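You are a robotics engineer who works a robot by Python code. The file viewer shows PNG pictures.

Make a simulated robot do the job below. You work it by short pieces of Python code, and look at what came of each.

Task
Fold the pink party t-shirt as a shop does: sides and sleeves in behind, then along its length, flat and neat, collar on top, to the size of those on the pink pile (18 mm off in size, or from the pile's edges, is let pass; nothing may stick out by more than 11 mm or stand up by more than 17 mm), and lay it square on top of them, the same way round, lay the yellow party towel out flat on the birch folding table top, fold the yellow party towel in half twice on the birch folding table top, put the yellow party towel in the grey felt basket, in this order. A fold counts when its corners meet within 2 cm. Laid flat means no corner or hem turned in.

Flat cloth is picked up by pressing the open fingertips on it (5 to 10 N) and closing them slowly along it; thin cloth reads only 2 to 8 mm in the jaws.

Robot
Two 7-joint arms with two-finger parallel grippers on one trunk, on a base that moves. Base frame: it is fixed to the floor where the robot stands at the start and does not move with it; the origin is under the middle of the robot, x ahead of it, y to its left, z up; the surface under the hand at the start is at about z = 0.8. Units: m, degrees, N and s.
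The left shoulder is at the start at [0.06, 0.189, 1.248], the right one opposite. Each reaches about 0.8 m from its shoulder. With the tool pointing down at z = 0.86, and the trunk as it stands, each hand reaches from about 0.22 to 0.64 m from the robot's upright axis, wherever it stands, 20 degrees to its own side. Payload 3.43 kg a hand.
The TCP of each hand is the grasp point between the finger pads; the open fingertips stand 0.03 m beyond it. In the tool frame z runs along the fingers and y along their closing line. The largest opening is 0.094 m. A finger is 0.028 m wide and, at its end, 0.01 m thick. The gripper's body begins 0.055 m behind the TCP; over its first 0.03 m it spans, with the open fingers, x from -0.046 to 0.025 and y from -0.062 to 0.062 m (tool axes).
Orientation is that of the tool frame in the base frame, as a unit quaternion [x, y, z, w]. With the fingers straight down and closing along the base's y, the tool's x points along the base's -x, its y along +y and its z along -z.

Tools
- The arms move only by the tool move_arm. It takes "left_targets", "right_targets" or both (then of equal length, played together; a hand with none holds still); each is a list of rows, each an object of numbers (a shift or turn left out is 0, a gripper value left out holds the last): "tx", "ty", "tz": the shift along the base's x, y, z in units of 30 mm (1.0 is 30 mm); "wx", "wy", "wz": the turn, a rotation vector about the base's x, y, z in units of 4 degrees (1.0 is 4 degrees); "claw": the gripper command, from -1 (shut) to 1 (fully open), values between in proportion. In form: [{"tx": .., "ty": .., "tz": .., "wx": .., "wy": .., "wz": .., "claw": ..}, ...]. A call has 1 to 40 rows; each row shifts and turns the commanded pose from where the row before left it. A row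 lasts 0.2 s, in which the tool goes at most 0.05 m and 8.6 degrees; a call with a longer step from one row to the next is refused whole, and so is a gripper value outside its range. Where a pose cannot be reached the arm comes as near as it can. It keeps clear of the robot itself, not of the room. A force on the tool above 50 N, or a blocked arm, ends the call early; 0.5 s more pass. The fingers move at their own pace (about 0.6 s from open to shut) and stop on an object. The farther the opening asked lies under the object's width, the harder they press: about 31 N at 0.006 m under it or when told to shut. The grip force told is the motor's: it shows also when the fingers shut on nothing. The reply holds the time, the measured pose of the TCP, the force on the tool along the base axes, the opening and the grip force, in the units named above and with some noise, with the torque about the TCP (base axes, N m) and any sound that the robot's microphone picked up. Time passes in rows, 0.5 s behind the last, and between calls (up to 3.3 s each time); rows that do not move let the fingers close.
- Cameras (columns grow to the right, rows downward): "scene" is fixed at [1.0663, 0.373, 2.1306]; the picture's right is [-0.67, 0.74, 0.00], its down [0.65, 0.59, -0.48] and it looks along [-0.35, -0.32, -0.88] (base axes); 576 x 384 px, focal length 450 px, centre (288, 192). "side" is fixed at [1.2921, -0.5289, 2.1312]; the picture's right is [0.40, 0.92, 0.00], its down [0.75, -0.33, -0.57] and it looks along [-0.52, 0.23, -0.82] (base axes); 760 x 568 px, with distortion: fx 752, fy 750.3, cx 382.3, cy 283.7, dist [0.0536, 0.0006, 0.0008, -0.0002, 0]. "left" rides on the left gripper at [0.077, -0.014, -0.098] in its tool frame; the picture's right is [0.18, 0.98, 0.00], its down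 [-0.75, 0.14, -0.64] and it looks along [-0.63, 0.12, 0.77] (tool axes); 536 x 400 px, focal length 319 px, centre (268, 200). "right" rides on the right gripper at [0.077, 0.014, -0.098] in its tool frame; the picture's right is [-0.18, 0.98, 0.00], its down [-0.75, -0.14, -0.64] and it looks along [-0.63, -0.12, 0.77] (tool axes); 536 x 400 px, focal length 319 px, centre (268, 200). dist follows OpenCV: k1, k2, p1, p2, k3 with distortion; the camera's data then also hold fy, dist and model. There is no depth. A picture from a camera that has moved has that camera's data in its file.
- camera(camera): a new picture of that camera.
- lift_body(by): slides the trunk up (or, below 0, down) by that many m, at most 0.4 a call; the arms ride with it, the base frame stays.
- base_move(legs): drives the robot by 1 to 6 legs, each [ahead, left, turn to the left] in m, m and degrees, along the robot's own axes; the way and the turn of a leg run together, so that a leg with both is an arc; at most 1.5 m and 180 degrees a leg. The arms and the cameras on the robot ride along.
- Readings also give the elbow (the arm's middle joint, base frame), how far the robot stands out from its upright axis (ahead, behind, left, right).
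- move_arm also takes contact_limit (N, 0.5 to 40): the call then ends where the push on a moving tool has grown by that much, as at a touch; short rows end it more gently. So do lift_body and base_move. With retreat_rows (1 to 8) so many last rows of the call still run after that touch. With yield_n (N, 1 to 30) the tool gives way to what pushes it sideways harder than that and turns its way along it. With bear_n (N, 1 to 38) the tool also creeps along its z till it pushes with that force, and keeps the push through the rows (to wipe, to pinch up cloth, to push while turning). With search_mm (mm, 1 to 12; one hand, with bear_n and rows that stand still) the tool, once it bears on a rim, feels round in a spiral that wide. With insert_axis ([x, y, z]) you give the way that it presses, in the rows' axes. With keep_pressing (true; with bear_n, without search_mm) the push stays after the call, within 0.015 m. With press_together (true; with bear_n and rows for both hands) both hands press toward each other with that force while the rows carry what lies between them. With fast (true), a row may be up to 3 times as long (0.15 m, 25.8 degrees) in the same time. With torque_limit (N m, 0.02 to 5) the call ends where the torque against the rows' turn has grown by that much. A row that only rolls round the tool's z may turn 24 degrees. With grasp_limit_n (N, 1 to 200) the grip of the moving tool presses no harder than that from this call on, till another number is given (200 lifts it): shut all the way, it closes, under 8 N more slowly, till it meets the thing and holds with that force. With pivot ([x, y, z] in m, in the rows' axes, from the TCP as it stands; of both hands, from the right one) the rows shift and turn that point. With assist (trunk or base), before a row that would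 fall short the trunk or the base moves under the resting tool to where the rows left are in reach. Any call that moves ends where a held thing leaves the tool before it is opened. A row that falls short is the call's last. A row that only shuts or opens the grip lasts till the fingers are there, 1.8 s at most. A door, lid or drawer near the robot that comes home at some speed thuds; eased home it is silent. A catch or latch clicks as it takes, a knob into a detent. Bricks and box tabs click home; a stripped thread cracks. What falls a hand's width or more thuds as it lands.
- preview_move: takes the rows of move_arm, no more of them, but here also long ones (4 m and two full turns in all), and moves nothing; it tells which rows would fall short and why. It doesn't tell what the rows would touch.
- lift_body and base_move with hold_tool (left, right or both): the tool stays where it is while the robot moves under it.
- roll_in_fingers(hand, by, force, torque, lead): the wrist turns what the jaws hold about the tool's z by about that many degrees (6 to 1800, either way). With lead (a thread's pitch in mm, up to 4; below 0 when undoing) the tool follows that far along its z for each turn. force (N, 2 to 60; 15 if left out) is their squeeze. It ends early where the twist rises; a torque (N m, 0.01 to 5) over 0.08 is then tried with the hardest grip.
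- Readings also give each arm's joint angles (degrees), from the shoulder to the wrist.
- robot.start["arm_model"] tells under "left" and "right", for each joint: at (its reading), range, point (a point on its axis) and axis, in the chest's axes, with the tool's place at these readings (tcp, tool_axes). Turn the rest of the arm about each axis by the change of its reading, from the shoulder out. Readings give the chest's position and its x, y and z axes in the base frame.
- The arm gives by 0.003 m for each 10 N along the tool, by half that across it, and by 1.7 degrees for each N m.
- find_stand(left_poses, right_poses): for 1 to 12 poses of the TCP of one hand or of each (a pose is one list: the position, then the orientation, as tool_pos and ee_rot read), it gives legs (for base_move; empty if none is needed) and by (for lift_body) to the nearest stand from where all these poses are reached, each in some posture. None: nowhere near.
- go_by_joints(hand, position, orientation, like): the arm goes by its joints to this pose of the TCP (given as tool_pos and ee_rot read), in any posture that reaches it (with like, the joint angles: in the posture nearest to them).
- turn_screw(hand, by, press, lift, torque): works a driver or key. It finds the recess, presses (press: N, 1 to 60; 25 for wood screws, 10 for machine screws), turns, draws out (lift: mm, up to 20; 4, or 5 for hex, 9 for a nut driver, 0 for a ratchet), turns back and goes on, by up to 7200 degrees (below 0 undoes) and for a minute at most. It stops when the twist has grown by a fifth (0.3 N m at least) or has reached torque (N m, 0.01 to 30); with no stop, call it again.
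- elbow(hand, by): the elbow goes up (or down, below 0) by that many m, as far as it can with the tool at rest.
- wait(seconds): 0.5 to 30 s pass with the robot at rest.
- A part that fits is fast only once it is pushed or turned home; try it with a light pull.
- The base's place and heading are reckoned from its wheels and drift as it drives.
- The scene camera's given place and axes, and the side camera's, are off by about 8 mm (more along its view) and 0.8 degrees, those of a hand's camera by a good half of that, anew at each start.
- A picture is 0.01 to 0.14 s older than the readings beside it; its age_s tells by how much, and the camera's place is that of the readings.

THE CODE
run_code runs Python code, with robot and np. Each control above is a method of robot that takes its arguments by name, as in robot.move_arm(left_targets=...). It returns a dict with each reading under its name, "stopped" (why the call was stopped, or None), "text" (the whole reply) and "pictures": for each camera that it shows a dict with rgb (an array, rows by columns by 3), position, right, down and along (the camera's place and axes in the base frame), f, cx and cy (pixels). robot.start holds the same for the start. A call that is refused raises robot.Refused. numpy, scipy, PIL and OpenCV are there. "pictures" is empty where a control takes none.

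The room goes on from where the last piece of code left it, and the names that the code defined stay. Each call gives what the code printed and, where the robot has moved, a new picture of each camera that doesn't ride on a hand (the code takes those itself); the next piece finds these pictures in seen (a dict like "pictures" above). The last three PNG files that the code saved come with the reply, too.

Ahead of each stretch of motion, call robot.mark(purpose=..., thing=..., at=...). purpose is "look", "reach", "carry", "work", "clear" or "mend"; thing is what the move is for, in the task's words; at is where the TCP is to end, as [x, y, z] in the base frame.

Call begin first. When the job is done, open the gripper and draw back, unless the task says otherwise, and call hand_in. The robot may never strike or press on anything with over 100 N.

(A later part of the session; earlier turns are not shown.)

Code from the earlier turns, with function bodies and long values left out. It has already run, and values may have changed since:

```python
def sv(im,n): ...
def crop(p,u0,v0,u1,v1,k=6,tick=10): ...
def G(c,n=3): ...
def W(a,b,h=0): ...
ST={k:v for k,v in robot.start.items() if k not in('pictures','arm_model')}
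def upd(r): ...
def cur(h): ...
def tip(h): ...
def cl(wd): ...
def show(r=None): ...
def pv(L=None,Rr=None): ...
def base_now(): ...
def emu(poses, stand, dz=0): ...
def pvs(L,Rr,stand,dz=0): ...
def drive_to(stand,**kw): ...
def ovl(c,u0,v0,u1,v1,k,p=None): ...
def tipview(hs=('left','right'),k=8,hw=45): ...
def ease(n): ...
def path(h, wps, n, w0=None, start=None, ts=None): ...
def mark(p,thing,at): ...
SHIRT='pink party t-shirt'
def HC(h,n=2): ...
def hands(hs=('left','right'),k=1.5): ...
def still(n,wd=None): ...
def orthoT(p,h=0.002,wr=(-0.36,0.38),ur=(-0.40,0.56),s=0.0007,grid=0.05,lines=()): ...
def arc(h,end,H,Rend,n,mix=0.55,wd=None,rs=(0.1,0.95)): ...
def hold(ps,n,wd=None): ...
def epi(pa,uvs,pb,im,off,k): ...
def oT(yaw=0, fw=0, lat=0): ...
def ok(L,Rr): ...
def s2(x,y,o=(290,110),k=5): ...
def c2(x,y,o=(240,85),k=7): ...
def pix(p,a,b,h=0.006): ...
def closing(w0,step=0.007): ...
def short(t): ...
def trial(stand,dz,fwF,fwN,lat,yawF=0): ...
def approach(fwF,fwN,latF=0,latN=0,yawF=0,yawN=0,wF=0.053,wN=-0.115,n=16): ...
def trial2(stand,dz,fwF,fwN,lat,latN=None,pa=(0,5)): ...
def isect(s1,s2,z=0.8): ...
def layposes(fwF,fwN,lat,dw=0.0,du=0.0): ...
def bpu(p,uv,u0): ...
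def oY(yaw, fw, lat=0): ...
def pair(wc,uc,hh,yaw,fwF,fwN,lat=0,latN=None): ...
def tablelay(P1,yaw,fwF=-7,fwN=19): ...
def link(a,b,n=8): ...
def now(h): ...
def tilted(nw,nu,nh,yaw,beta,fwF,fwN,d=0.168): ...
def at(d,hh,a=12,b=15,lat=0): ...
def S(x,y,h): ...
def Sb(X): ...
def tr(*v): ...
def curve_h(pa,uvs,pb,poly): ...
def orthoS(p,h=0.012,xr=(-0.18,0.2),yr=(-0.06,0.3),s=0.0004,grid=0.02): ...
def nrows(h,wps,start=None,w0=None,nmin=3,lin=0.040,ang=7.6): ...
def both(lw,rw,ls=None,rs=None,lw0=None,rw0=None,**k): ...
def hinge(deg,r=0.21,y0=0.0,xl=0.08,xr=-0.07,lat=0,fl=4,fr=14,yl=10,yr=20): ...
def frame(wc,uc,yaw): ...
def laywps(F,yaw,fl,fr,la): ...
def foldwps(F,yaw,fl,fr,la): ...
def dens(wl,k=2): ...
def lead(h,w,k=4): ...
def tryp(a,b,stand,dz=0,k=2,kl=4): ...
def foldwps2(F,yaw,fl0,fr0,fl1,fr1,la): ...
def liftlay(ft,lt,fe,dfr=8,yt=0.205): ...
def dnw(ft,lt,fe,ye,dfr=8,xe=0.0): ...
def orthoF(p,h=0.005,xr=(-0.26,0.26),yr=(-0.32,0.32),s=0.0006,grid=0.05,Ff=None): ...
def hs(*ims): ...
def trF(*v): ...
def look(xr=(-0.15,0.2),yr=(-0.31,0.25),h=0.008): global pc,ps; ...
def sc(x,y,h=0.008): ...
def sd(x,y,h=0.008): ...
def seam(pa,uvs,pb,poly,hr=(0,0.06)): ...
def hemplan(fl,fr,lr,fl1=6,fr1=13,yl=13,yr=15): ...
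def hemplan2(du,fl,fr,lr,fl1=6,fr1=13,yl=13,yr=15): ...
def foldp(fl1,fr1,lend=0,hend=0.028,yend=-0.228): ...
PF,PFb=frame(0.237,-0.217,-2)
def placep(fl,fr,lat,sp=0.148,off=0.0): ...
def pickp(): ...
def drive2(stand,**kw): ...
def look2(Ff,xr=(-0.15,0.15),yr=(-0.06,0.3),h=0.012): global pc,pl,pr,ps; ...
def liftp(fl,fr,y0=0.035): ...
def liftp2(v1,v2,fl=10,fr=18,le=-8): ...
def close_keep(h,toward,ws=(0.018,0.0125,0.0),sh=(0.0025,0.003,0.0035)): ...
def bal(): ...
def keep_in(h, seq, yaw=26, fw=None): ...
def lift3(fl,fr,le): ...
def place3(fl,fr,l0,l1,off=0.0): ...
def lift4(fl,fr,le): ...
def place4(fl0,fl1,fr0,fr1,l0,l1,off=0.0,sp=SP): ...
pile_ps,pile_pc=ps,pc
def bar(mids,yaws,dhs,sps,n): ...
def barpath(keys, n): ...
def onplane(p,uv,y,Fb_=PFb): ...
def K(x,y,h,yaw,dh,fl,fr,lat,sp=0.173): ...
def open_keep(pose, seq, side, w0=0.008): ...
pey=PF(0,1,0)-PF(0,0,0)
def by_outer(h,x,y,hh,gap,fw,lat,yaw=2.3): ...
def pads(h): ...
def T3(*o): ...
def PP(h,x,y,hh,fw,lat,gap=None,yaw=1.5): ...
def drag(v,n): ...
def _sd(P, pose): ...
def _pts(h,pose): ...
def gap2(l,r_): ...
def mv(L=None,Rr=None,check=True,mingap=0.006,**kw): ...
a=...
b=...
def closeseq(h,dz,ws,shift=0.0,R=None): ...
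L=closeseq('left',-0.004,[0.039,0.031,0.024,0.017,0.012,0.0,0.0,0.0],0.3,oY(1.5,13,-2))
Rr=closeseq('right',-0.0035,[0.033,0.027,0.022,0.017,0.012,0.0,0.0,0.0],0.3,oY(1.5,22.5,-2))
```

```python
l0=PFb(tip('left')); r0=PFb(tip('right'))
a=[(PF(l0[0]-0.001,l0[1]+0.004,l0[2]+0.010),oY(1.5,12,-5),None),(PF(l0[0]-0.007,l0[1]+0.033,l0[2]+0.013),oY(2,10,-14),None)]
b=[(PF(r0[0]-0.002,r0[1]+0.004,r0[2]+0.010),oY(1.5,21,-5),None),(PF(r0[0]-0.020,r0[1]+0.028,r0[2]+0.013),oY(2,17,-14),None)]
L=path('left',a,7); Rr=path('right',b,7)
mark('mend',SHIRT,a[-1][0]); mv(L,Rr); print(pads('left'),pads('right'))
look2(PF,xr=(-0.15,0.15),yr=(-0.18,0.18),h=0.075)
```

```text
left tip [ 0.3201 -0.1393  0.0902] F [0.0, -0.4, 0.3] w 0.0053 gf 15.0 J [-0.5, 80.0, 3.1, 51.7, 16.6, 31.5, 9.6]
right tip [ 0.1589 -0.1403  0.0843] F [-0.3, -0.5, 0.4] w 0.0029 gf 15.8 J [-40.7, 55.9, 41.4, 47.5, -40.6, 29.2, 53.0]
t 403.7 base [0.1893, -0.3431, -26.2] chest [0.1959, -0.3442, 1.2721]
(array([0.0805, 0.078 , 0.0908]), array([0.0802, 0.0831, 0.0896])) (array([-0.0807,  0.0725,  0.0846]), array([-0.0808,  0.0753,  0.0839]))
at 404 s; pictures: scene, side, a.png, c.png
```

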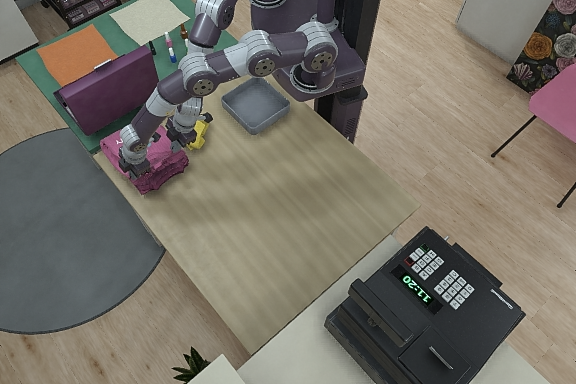

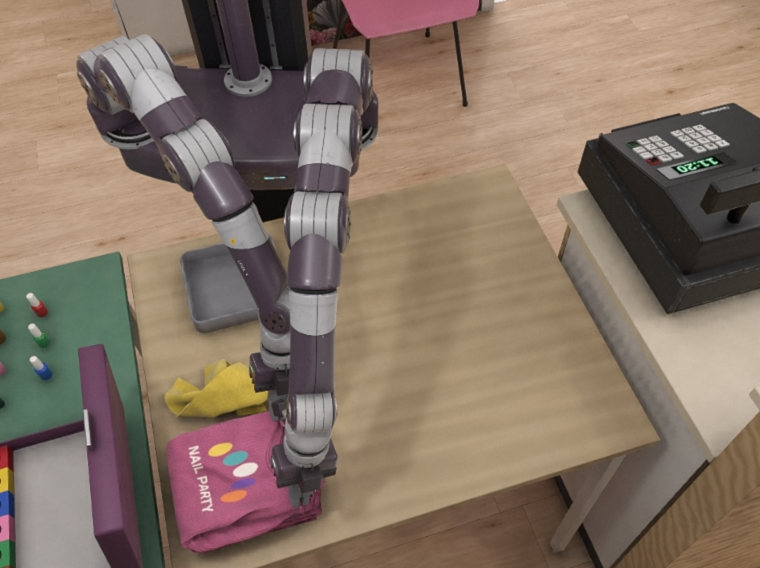

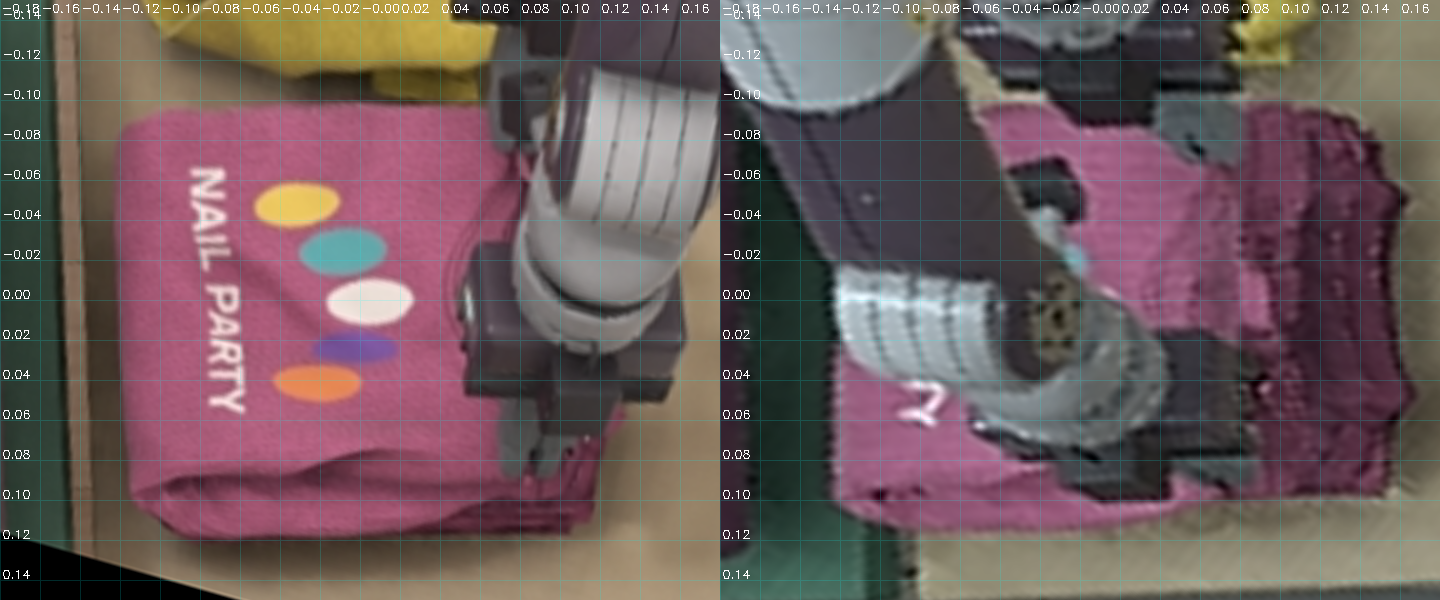

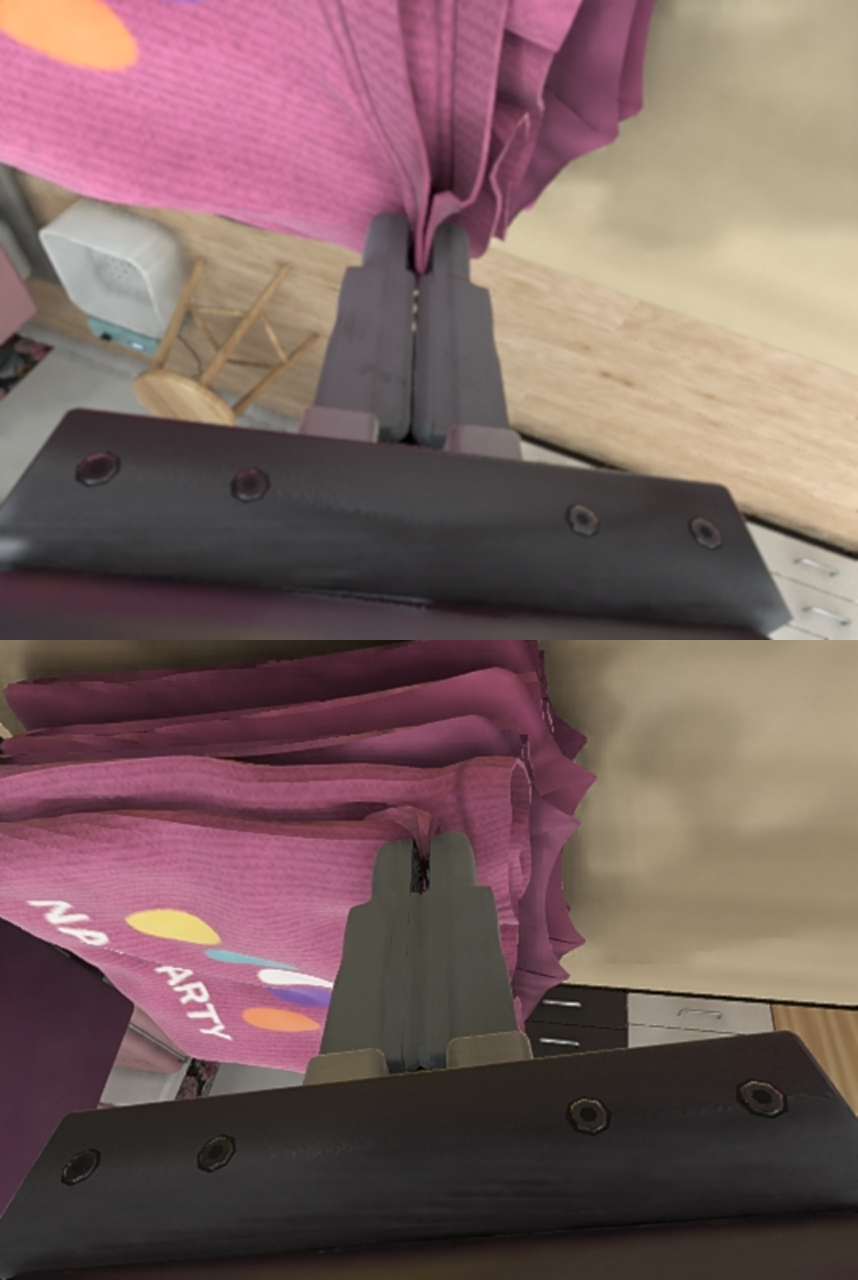

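```python
ps=G('side',10); pc=G('scene',10)
sv(np.vstack([crop(ps,160,470,330,565,8),crop(pile_ps,160,470,330,565,8)]),'a.png')
sv(hs(crop(pc,95,125,165,200,10),crop(pile_pc,95,125,165,200,10)),'b.png')
```

```text
at 404 s; pictures: a.png, b.png
```

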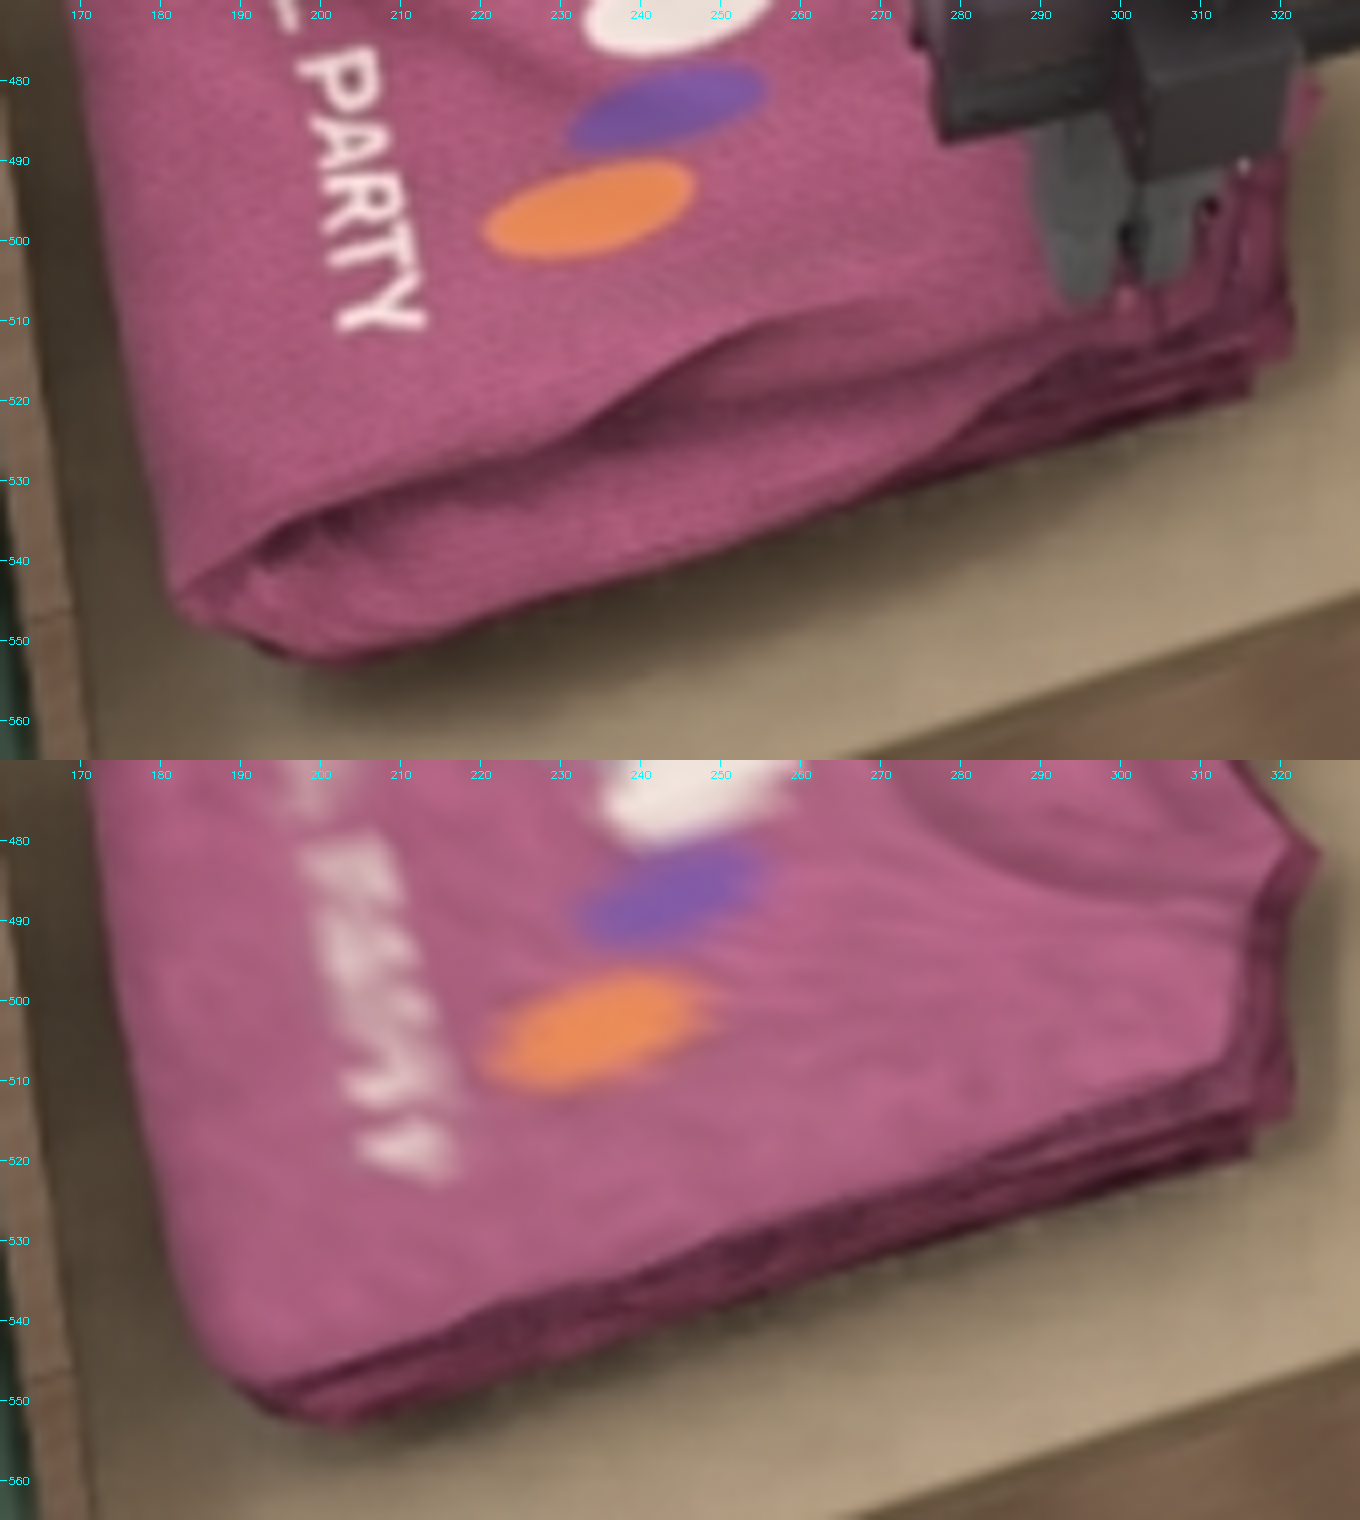

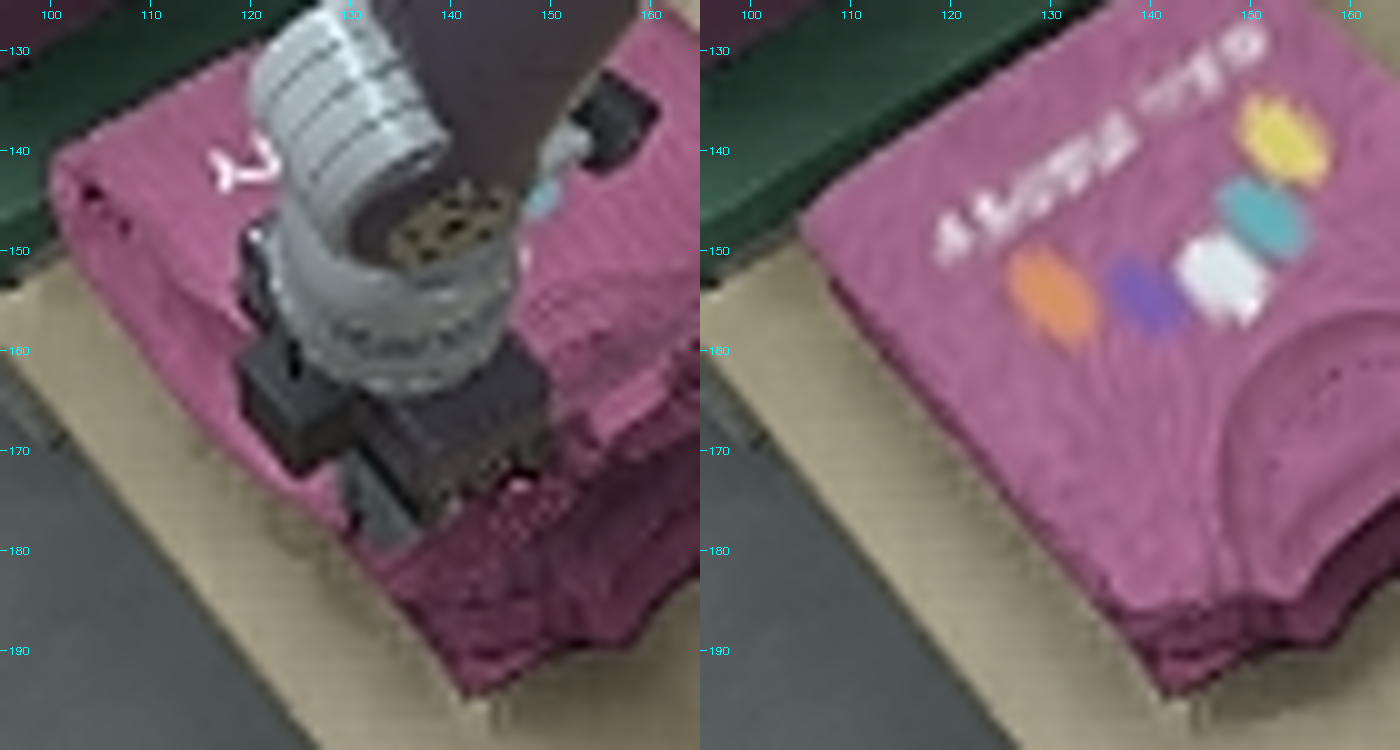

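```python
l0=PFb(tip('left')); r0=PFb(tip('right'))
a=[(PF(l0[0]+0.001,l0[1]+0.005,0.083),oY(2,10,-20),None)]
b=[(PF(r0[0]-0.001,r0[1]+0.008,0.077),oY(2,15,-20),None)]
L=path('left',a,3); Rr=path('right',b,3)
L+=open_keep(L[-1],[0.016,0.028],-pey,0.005); Rr+=open_keep(Rr[-1],[0.016,0.028],-pey,0.003)
def sw(p,x,y):
    return [(PF(x,y+0.02,PFb(p[0])[2]+0.004),oY(2,p[2],-10),0.034),(PF(x,y+0.05,PFb(p[0])[2]+0.004),oY(2,p[2],-8),0.034),(PF(x,y+0.075,0.125),oY(2,p[2],-8),0.034)]
yl=PFb(L[-1][0]); yr=PFb(Rr[-1][0]); print(yl,yr)
L+=path('left',sw((L[-1][0],0,10),yl[0],yl[1]),8,w0=0.028,start=L[-1]); Rr+=path('right',sw((Rr[-1][0],0,14),yr[0]-0.003,yr[1]),8,w0=0.028,start=Rr[-1])
mark('clear',SHIRT,L[-1][0]); mv(L,Rr,grasp_limit_n=200)
look2(PF,xr=(-0.15,0.15),yr=(-0.18,0.18),h=0.075)
sv(hs(crop(ps,155,380,335,565,5),crop(pc,90,95,200,205,7)),'b.png')
```

```text
[0.08096658 0.09634028 0.07908687] [-0.08199949  0.09365837  0.07277382]
left tip [ 0.3236 -0.0494  0.1256] F [0.4, -0.5, 0.6] w 0.0342 gf 0.1 J [6.7, 69.5, 6.0, 61.8, 10.1, 31.2, 7.1]
right tip [ 0.1584 -0.045   0.1253] F [-0.1, 0.1, 0.1] w 0.0349 gf 0.0 J [-47.9, 58.4, 31.0, 46.1, -22.4, 37.3, 43.1]
t 406.8 base [0.1893, -0.3431, -26.2] chest [0.196, -0.3436, 1.2721]
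at 407 s; pictures: scene, side, a.png, c.png, b.png
```

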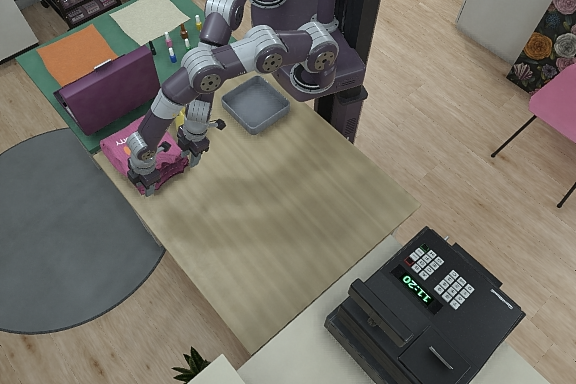

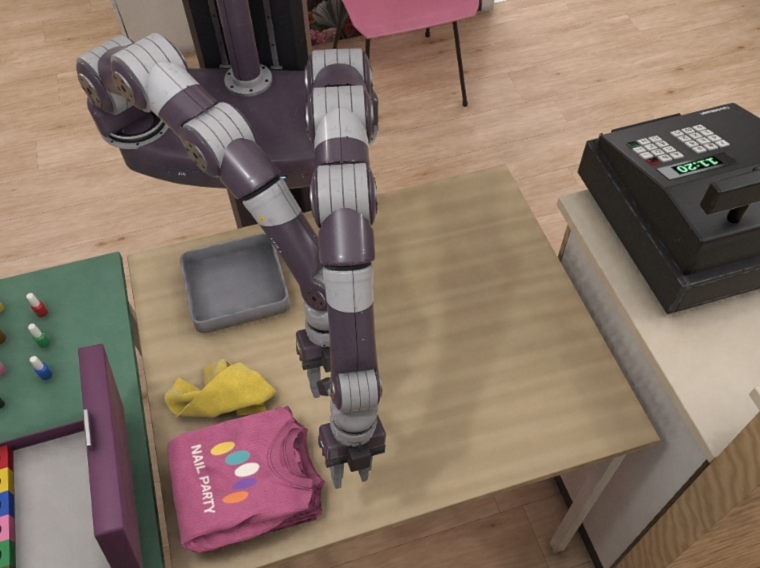

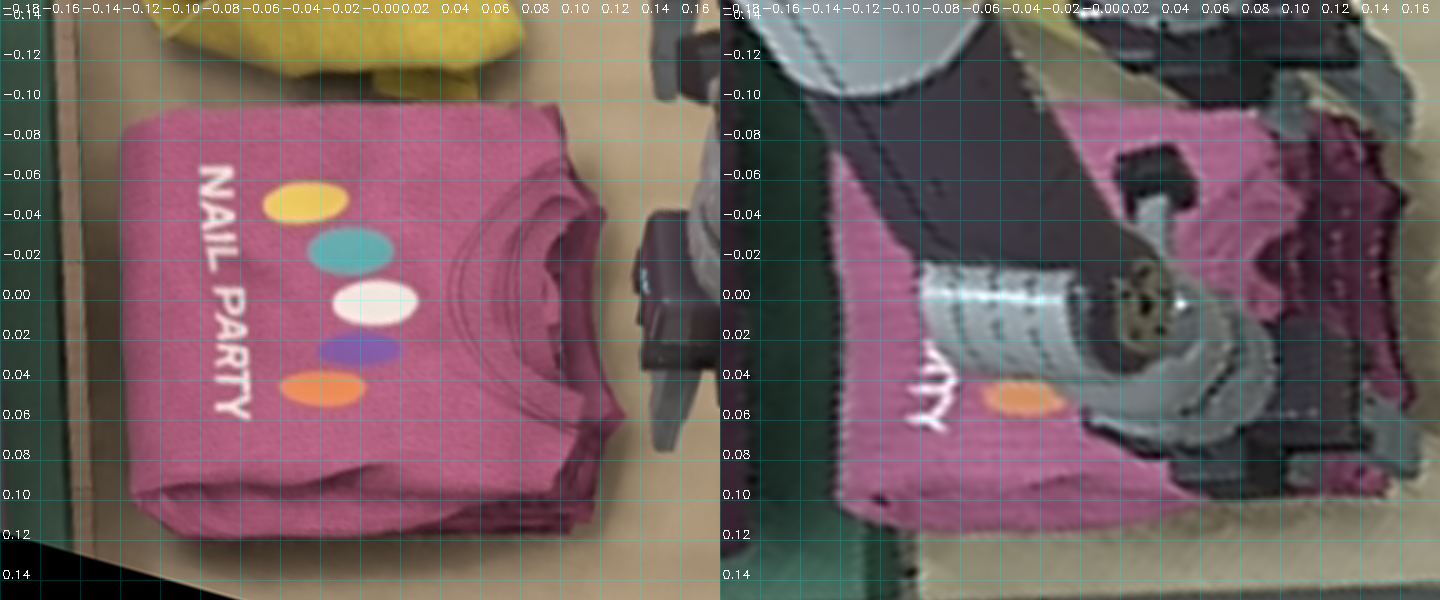

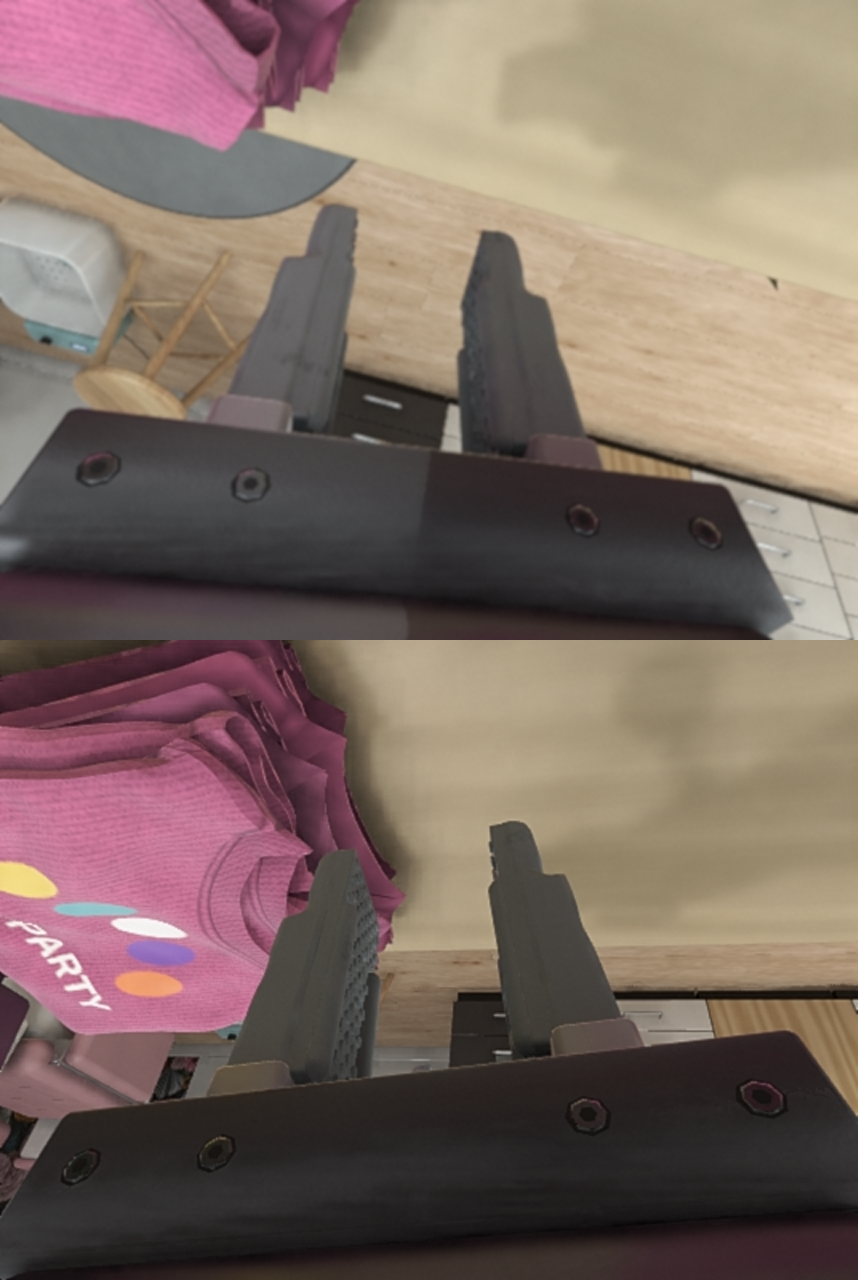

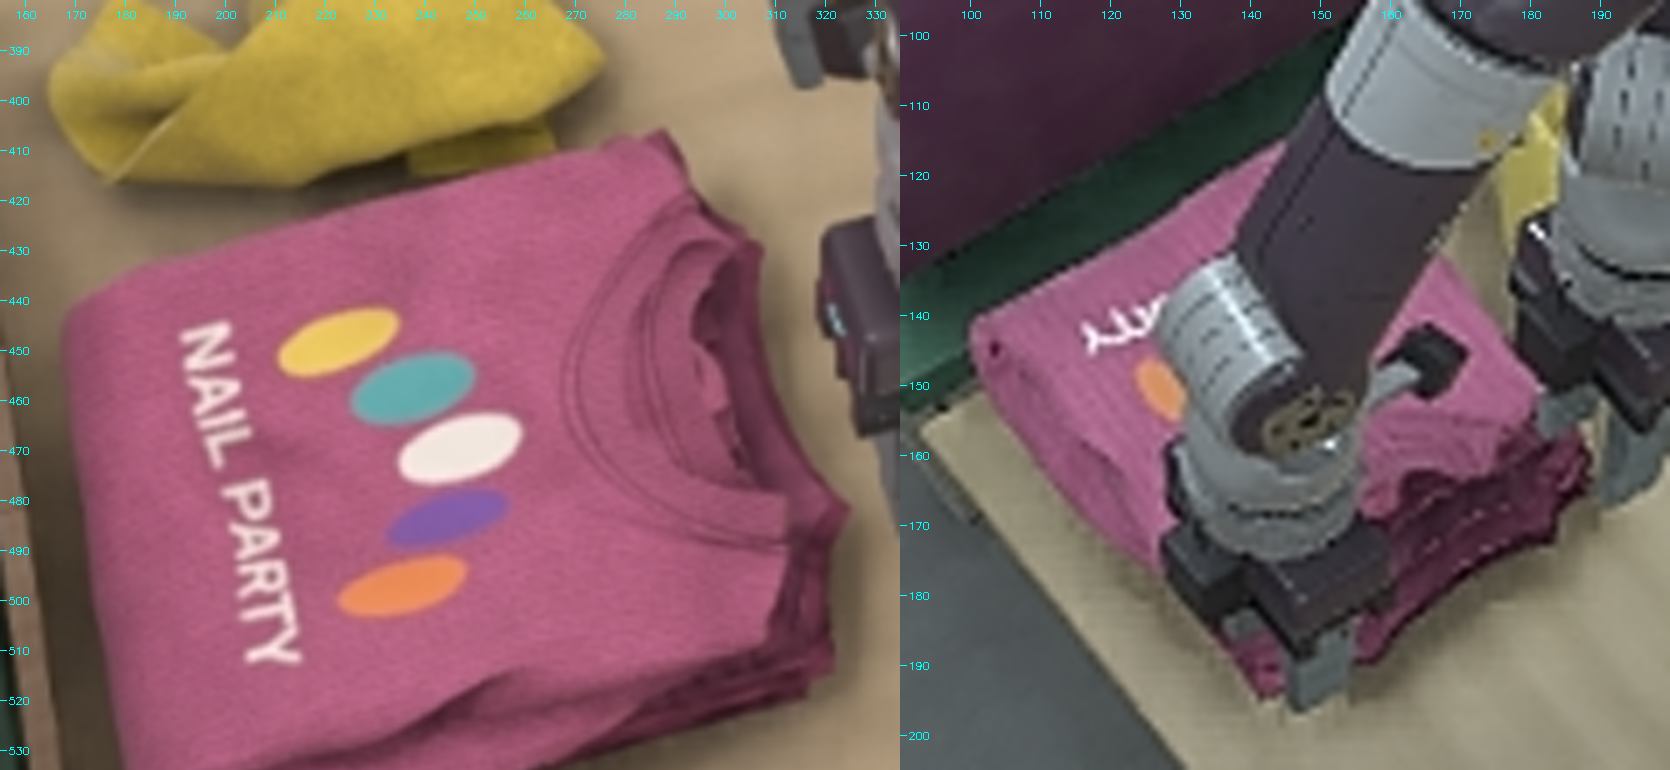

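```python
mark('reach',SHIRT,PF(0.135,-0.035,0.12))
r=drive2((-0.305,-0.065,0.0))
ps=G('side',10); pc=G('scene',10)
k4=dict(xr=(-0.13,0.13),yr=(-0.15,0.16),s=0.0004,grid=0.02,Ff=PF)
sv(hs(orthoF(ps,0.08,**k4),orthoF(pc,0.08,**k4)),'a.png')
sv(hs(crop(ps,160,395,335,565,5),crop(pc,92,105,200,200,9)),'b.png')
```

```text
left tip [0.3258 0.165  0.1259] F [0.3, -0.1, 0.7] w 0.0342 gf 0.1 J [6.7, 69.5, 6.0, 61.8, 10.1, 31.3, 7.1]
right tip [0.1682 0.1124 0.1257] F [-0.1, -0.3, 0.4] w 0.0349 gf 0.1 J [-48.0, 58.3, 31.0, 46.1, -22.5, 37.4, 43.3]
t 408.4 base [0.2397, -0.3594, -7.1] chest [0.237, -0.3587, 1.2724]
stand [-0.297 -0.065] -0.6 None
at 408 s; pictures: scene, side, a.png, b.png
```

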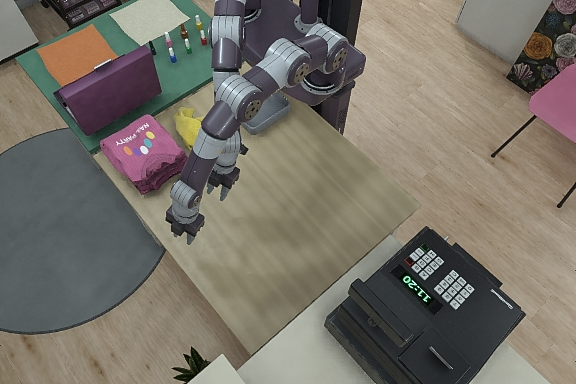

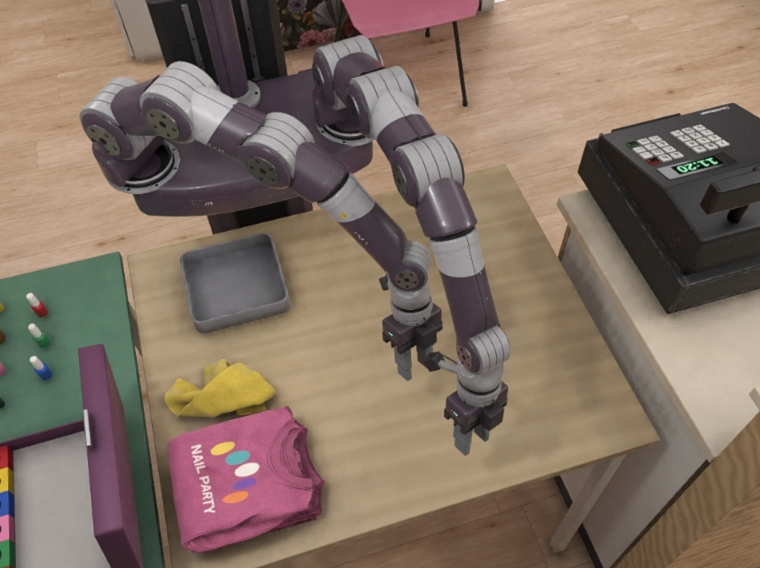

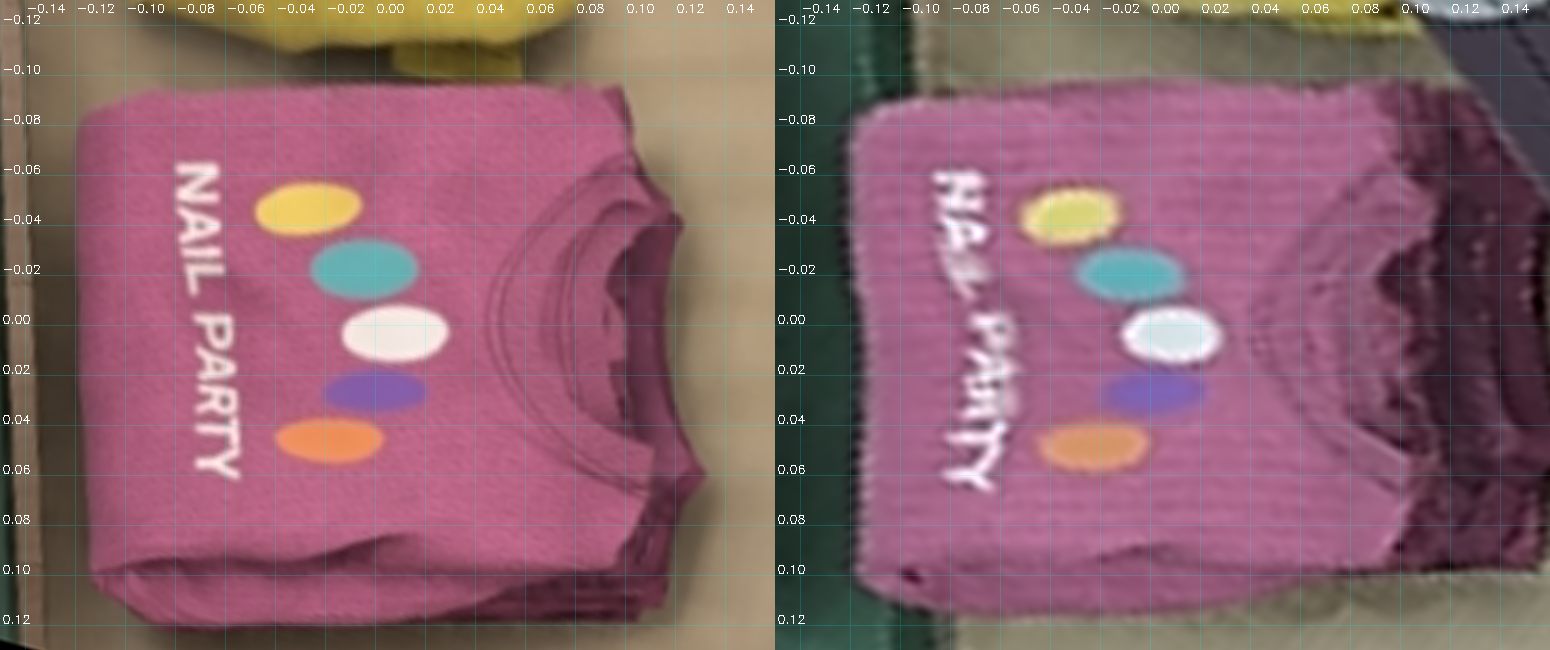

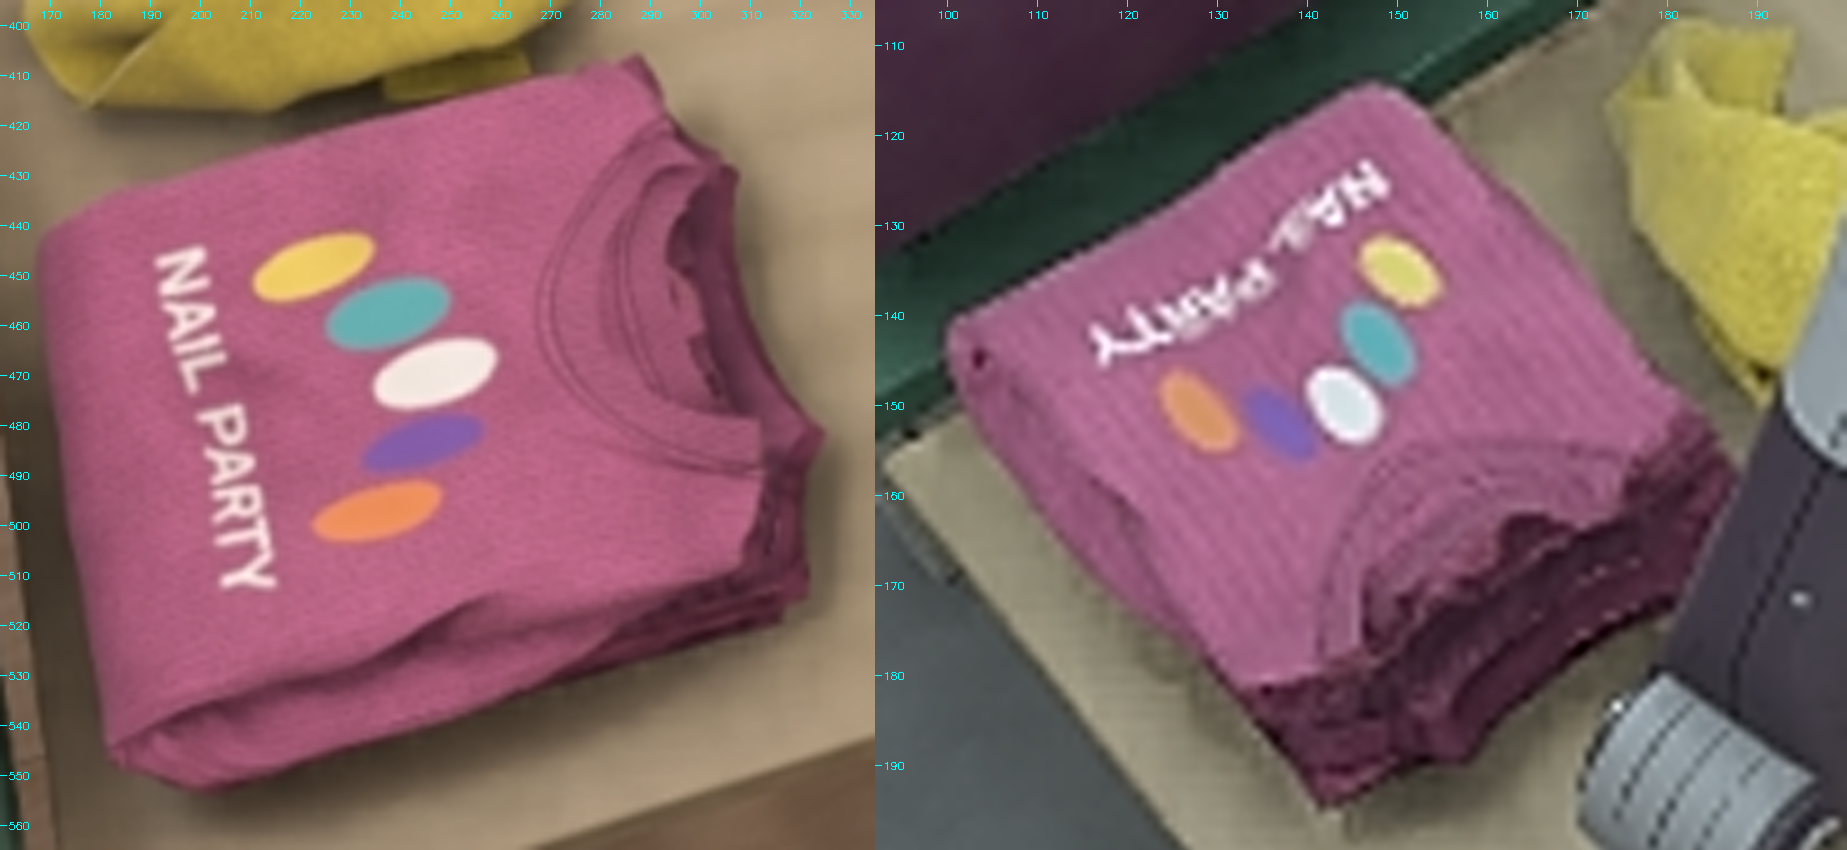

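```python
def RP(x,y,hh,fw,lat=0,gap=None,yaw=1.5): return (PF(x,y,hh),oY(yaw,fw,lat),gap)
for fw in (8,11,14,17,20,24):
    b=[RP(-0.03,0.22,0.135,13,-6,0.05),RP(0.06,0.08,0.135,fw+2,-4,0.058),RP(0.128,-0.025,0.115,fw+1,0,0.058),RP(0.138,-0.036,0.085,fw,0,0.058),RP(0.136,-0.036,0.058,fw,0,0.058)]
    a=[(W(0.27,0.20,0.135),oY(15,8,-6),None),(W(0.12,0.24,0.15),oY(0,0,0),None)]
    L,Rr=both(a,b,lin=0.04); o,t=ok(L,Rr); print(fw,len(L),o,t[:170],round(min(gap2(p,q) for p,q in zip(L,Rr)),3))
    if o: break
```

```text
8 18 False right hand would fall short: row 16, 17 (row 16: joint 6 at its end (1 is at the shoulder); short by 0.015 m and 0.0 degrees; no clear posture reaches the last pose from  -0.009
11 19 True every row is in reach -0.013
at 408 s; pictures: scene, side
```

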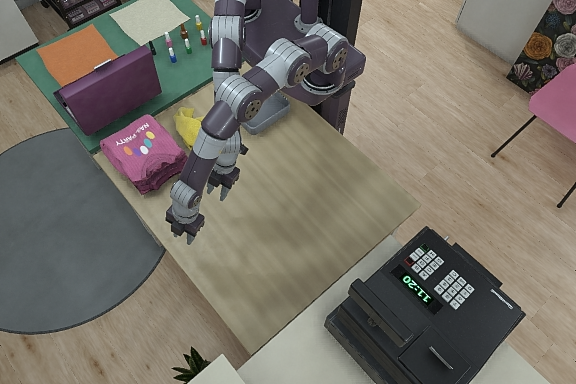

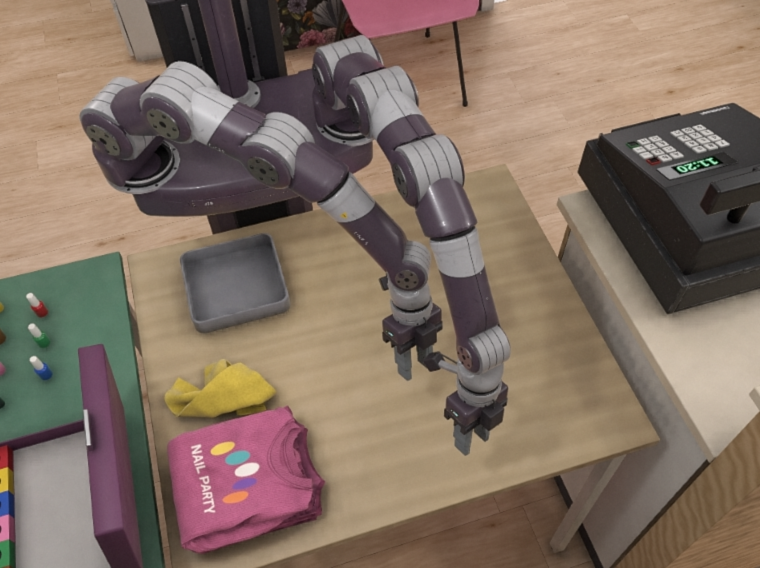

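```python
fw=12
b=[RP(-0.075,0.25,0.13,14,-6,0.045,yaw=15),RP(-0.02,0.13,0.135,14,-4,0.058,yaw=5),RP(0.08,0.03,0.135,13,-2,0.058),RP(0.132,-0.03,0.11,fw,0,0.058),RP(0.141,-0.036,0.075,fw,0,0.058)]
a=[(W(0.32,0.22,0.135),oY(18,8,-6),None),(W(0.24,0.27,0.145),oY(10,5,-3),None),(W(0.12,0.27,0.15),oY(0,0,0),None)]
L,Rr=both(a,b,lin=0.042); print(len(L),np.round([gap2(p,q) for p,q in zip(L,Rr)],3)[:8])
mark('mend',SHIRT,b[-1][0]); mv(L,Rr)
print(pads('right'))
sv(tipview(),'b.png')
look2(PF,xr=(-0.15,0.17),yr=(-0.18,0.18),h=0.07)
```

```text
16 [0.021 0.031 0.04  0.065 0.102 0.147 0.192 0.234]
left tip [0.1202 0.27   0.1497] F [-0.1, 0.1, 0.7] w 0.0342 gf 0.1 J [22.7, 41.7, 21.3, 97.0, 0.5, 19.7, -23.0]
right tip [ 0.3782 -0.2581  0.0742] F [-0.1, -0.3, -0.3] w 0.0584 gf 0.1 J [0.1, 98.9, -2.6, 19.4, 0.6, 52.3, -2.2]
t 412.1 base [0.2397, -0.3594, -7.1] chest [0.2379, -0.3594, 1.2707]
(array([ 0.1443, -0.0653,  0.0743]), array([ 0.1409, -0.007 ,  0.0742]))
at 412 s; pictures: scene, side, b.png, a.png, c.png
```

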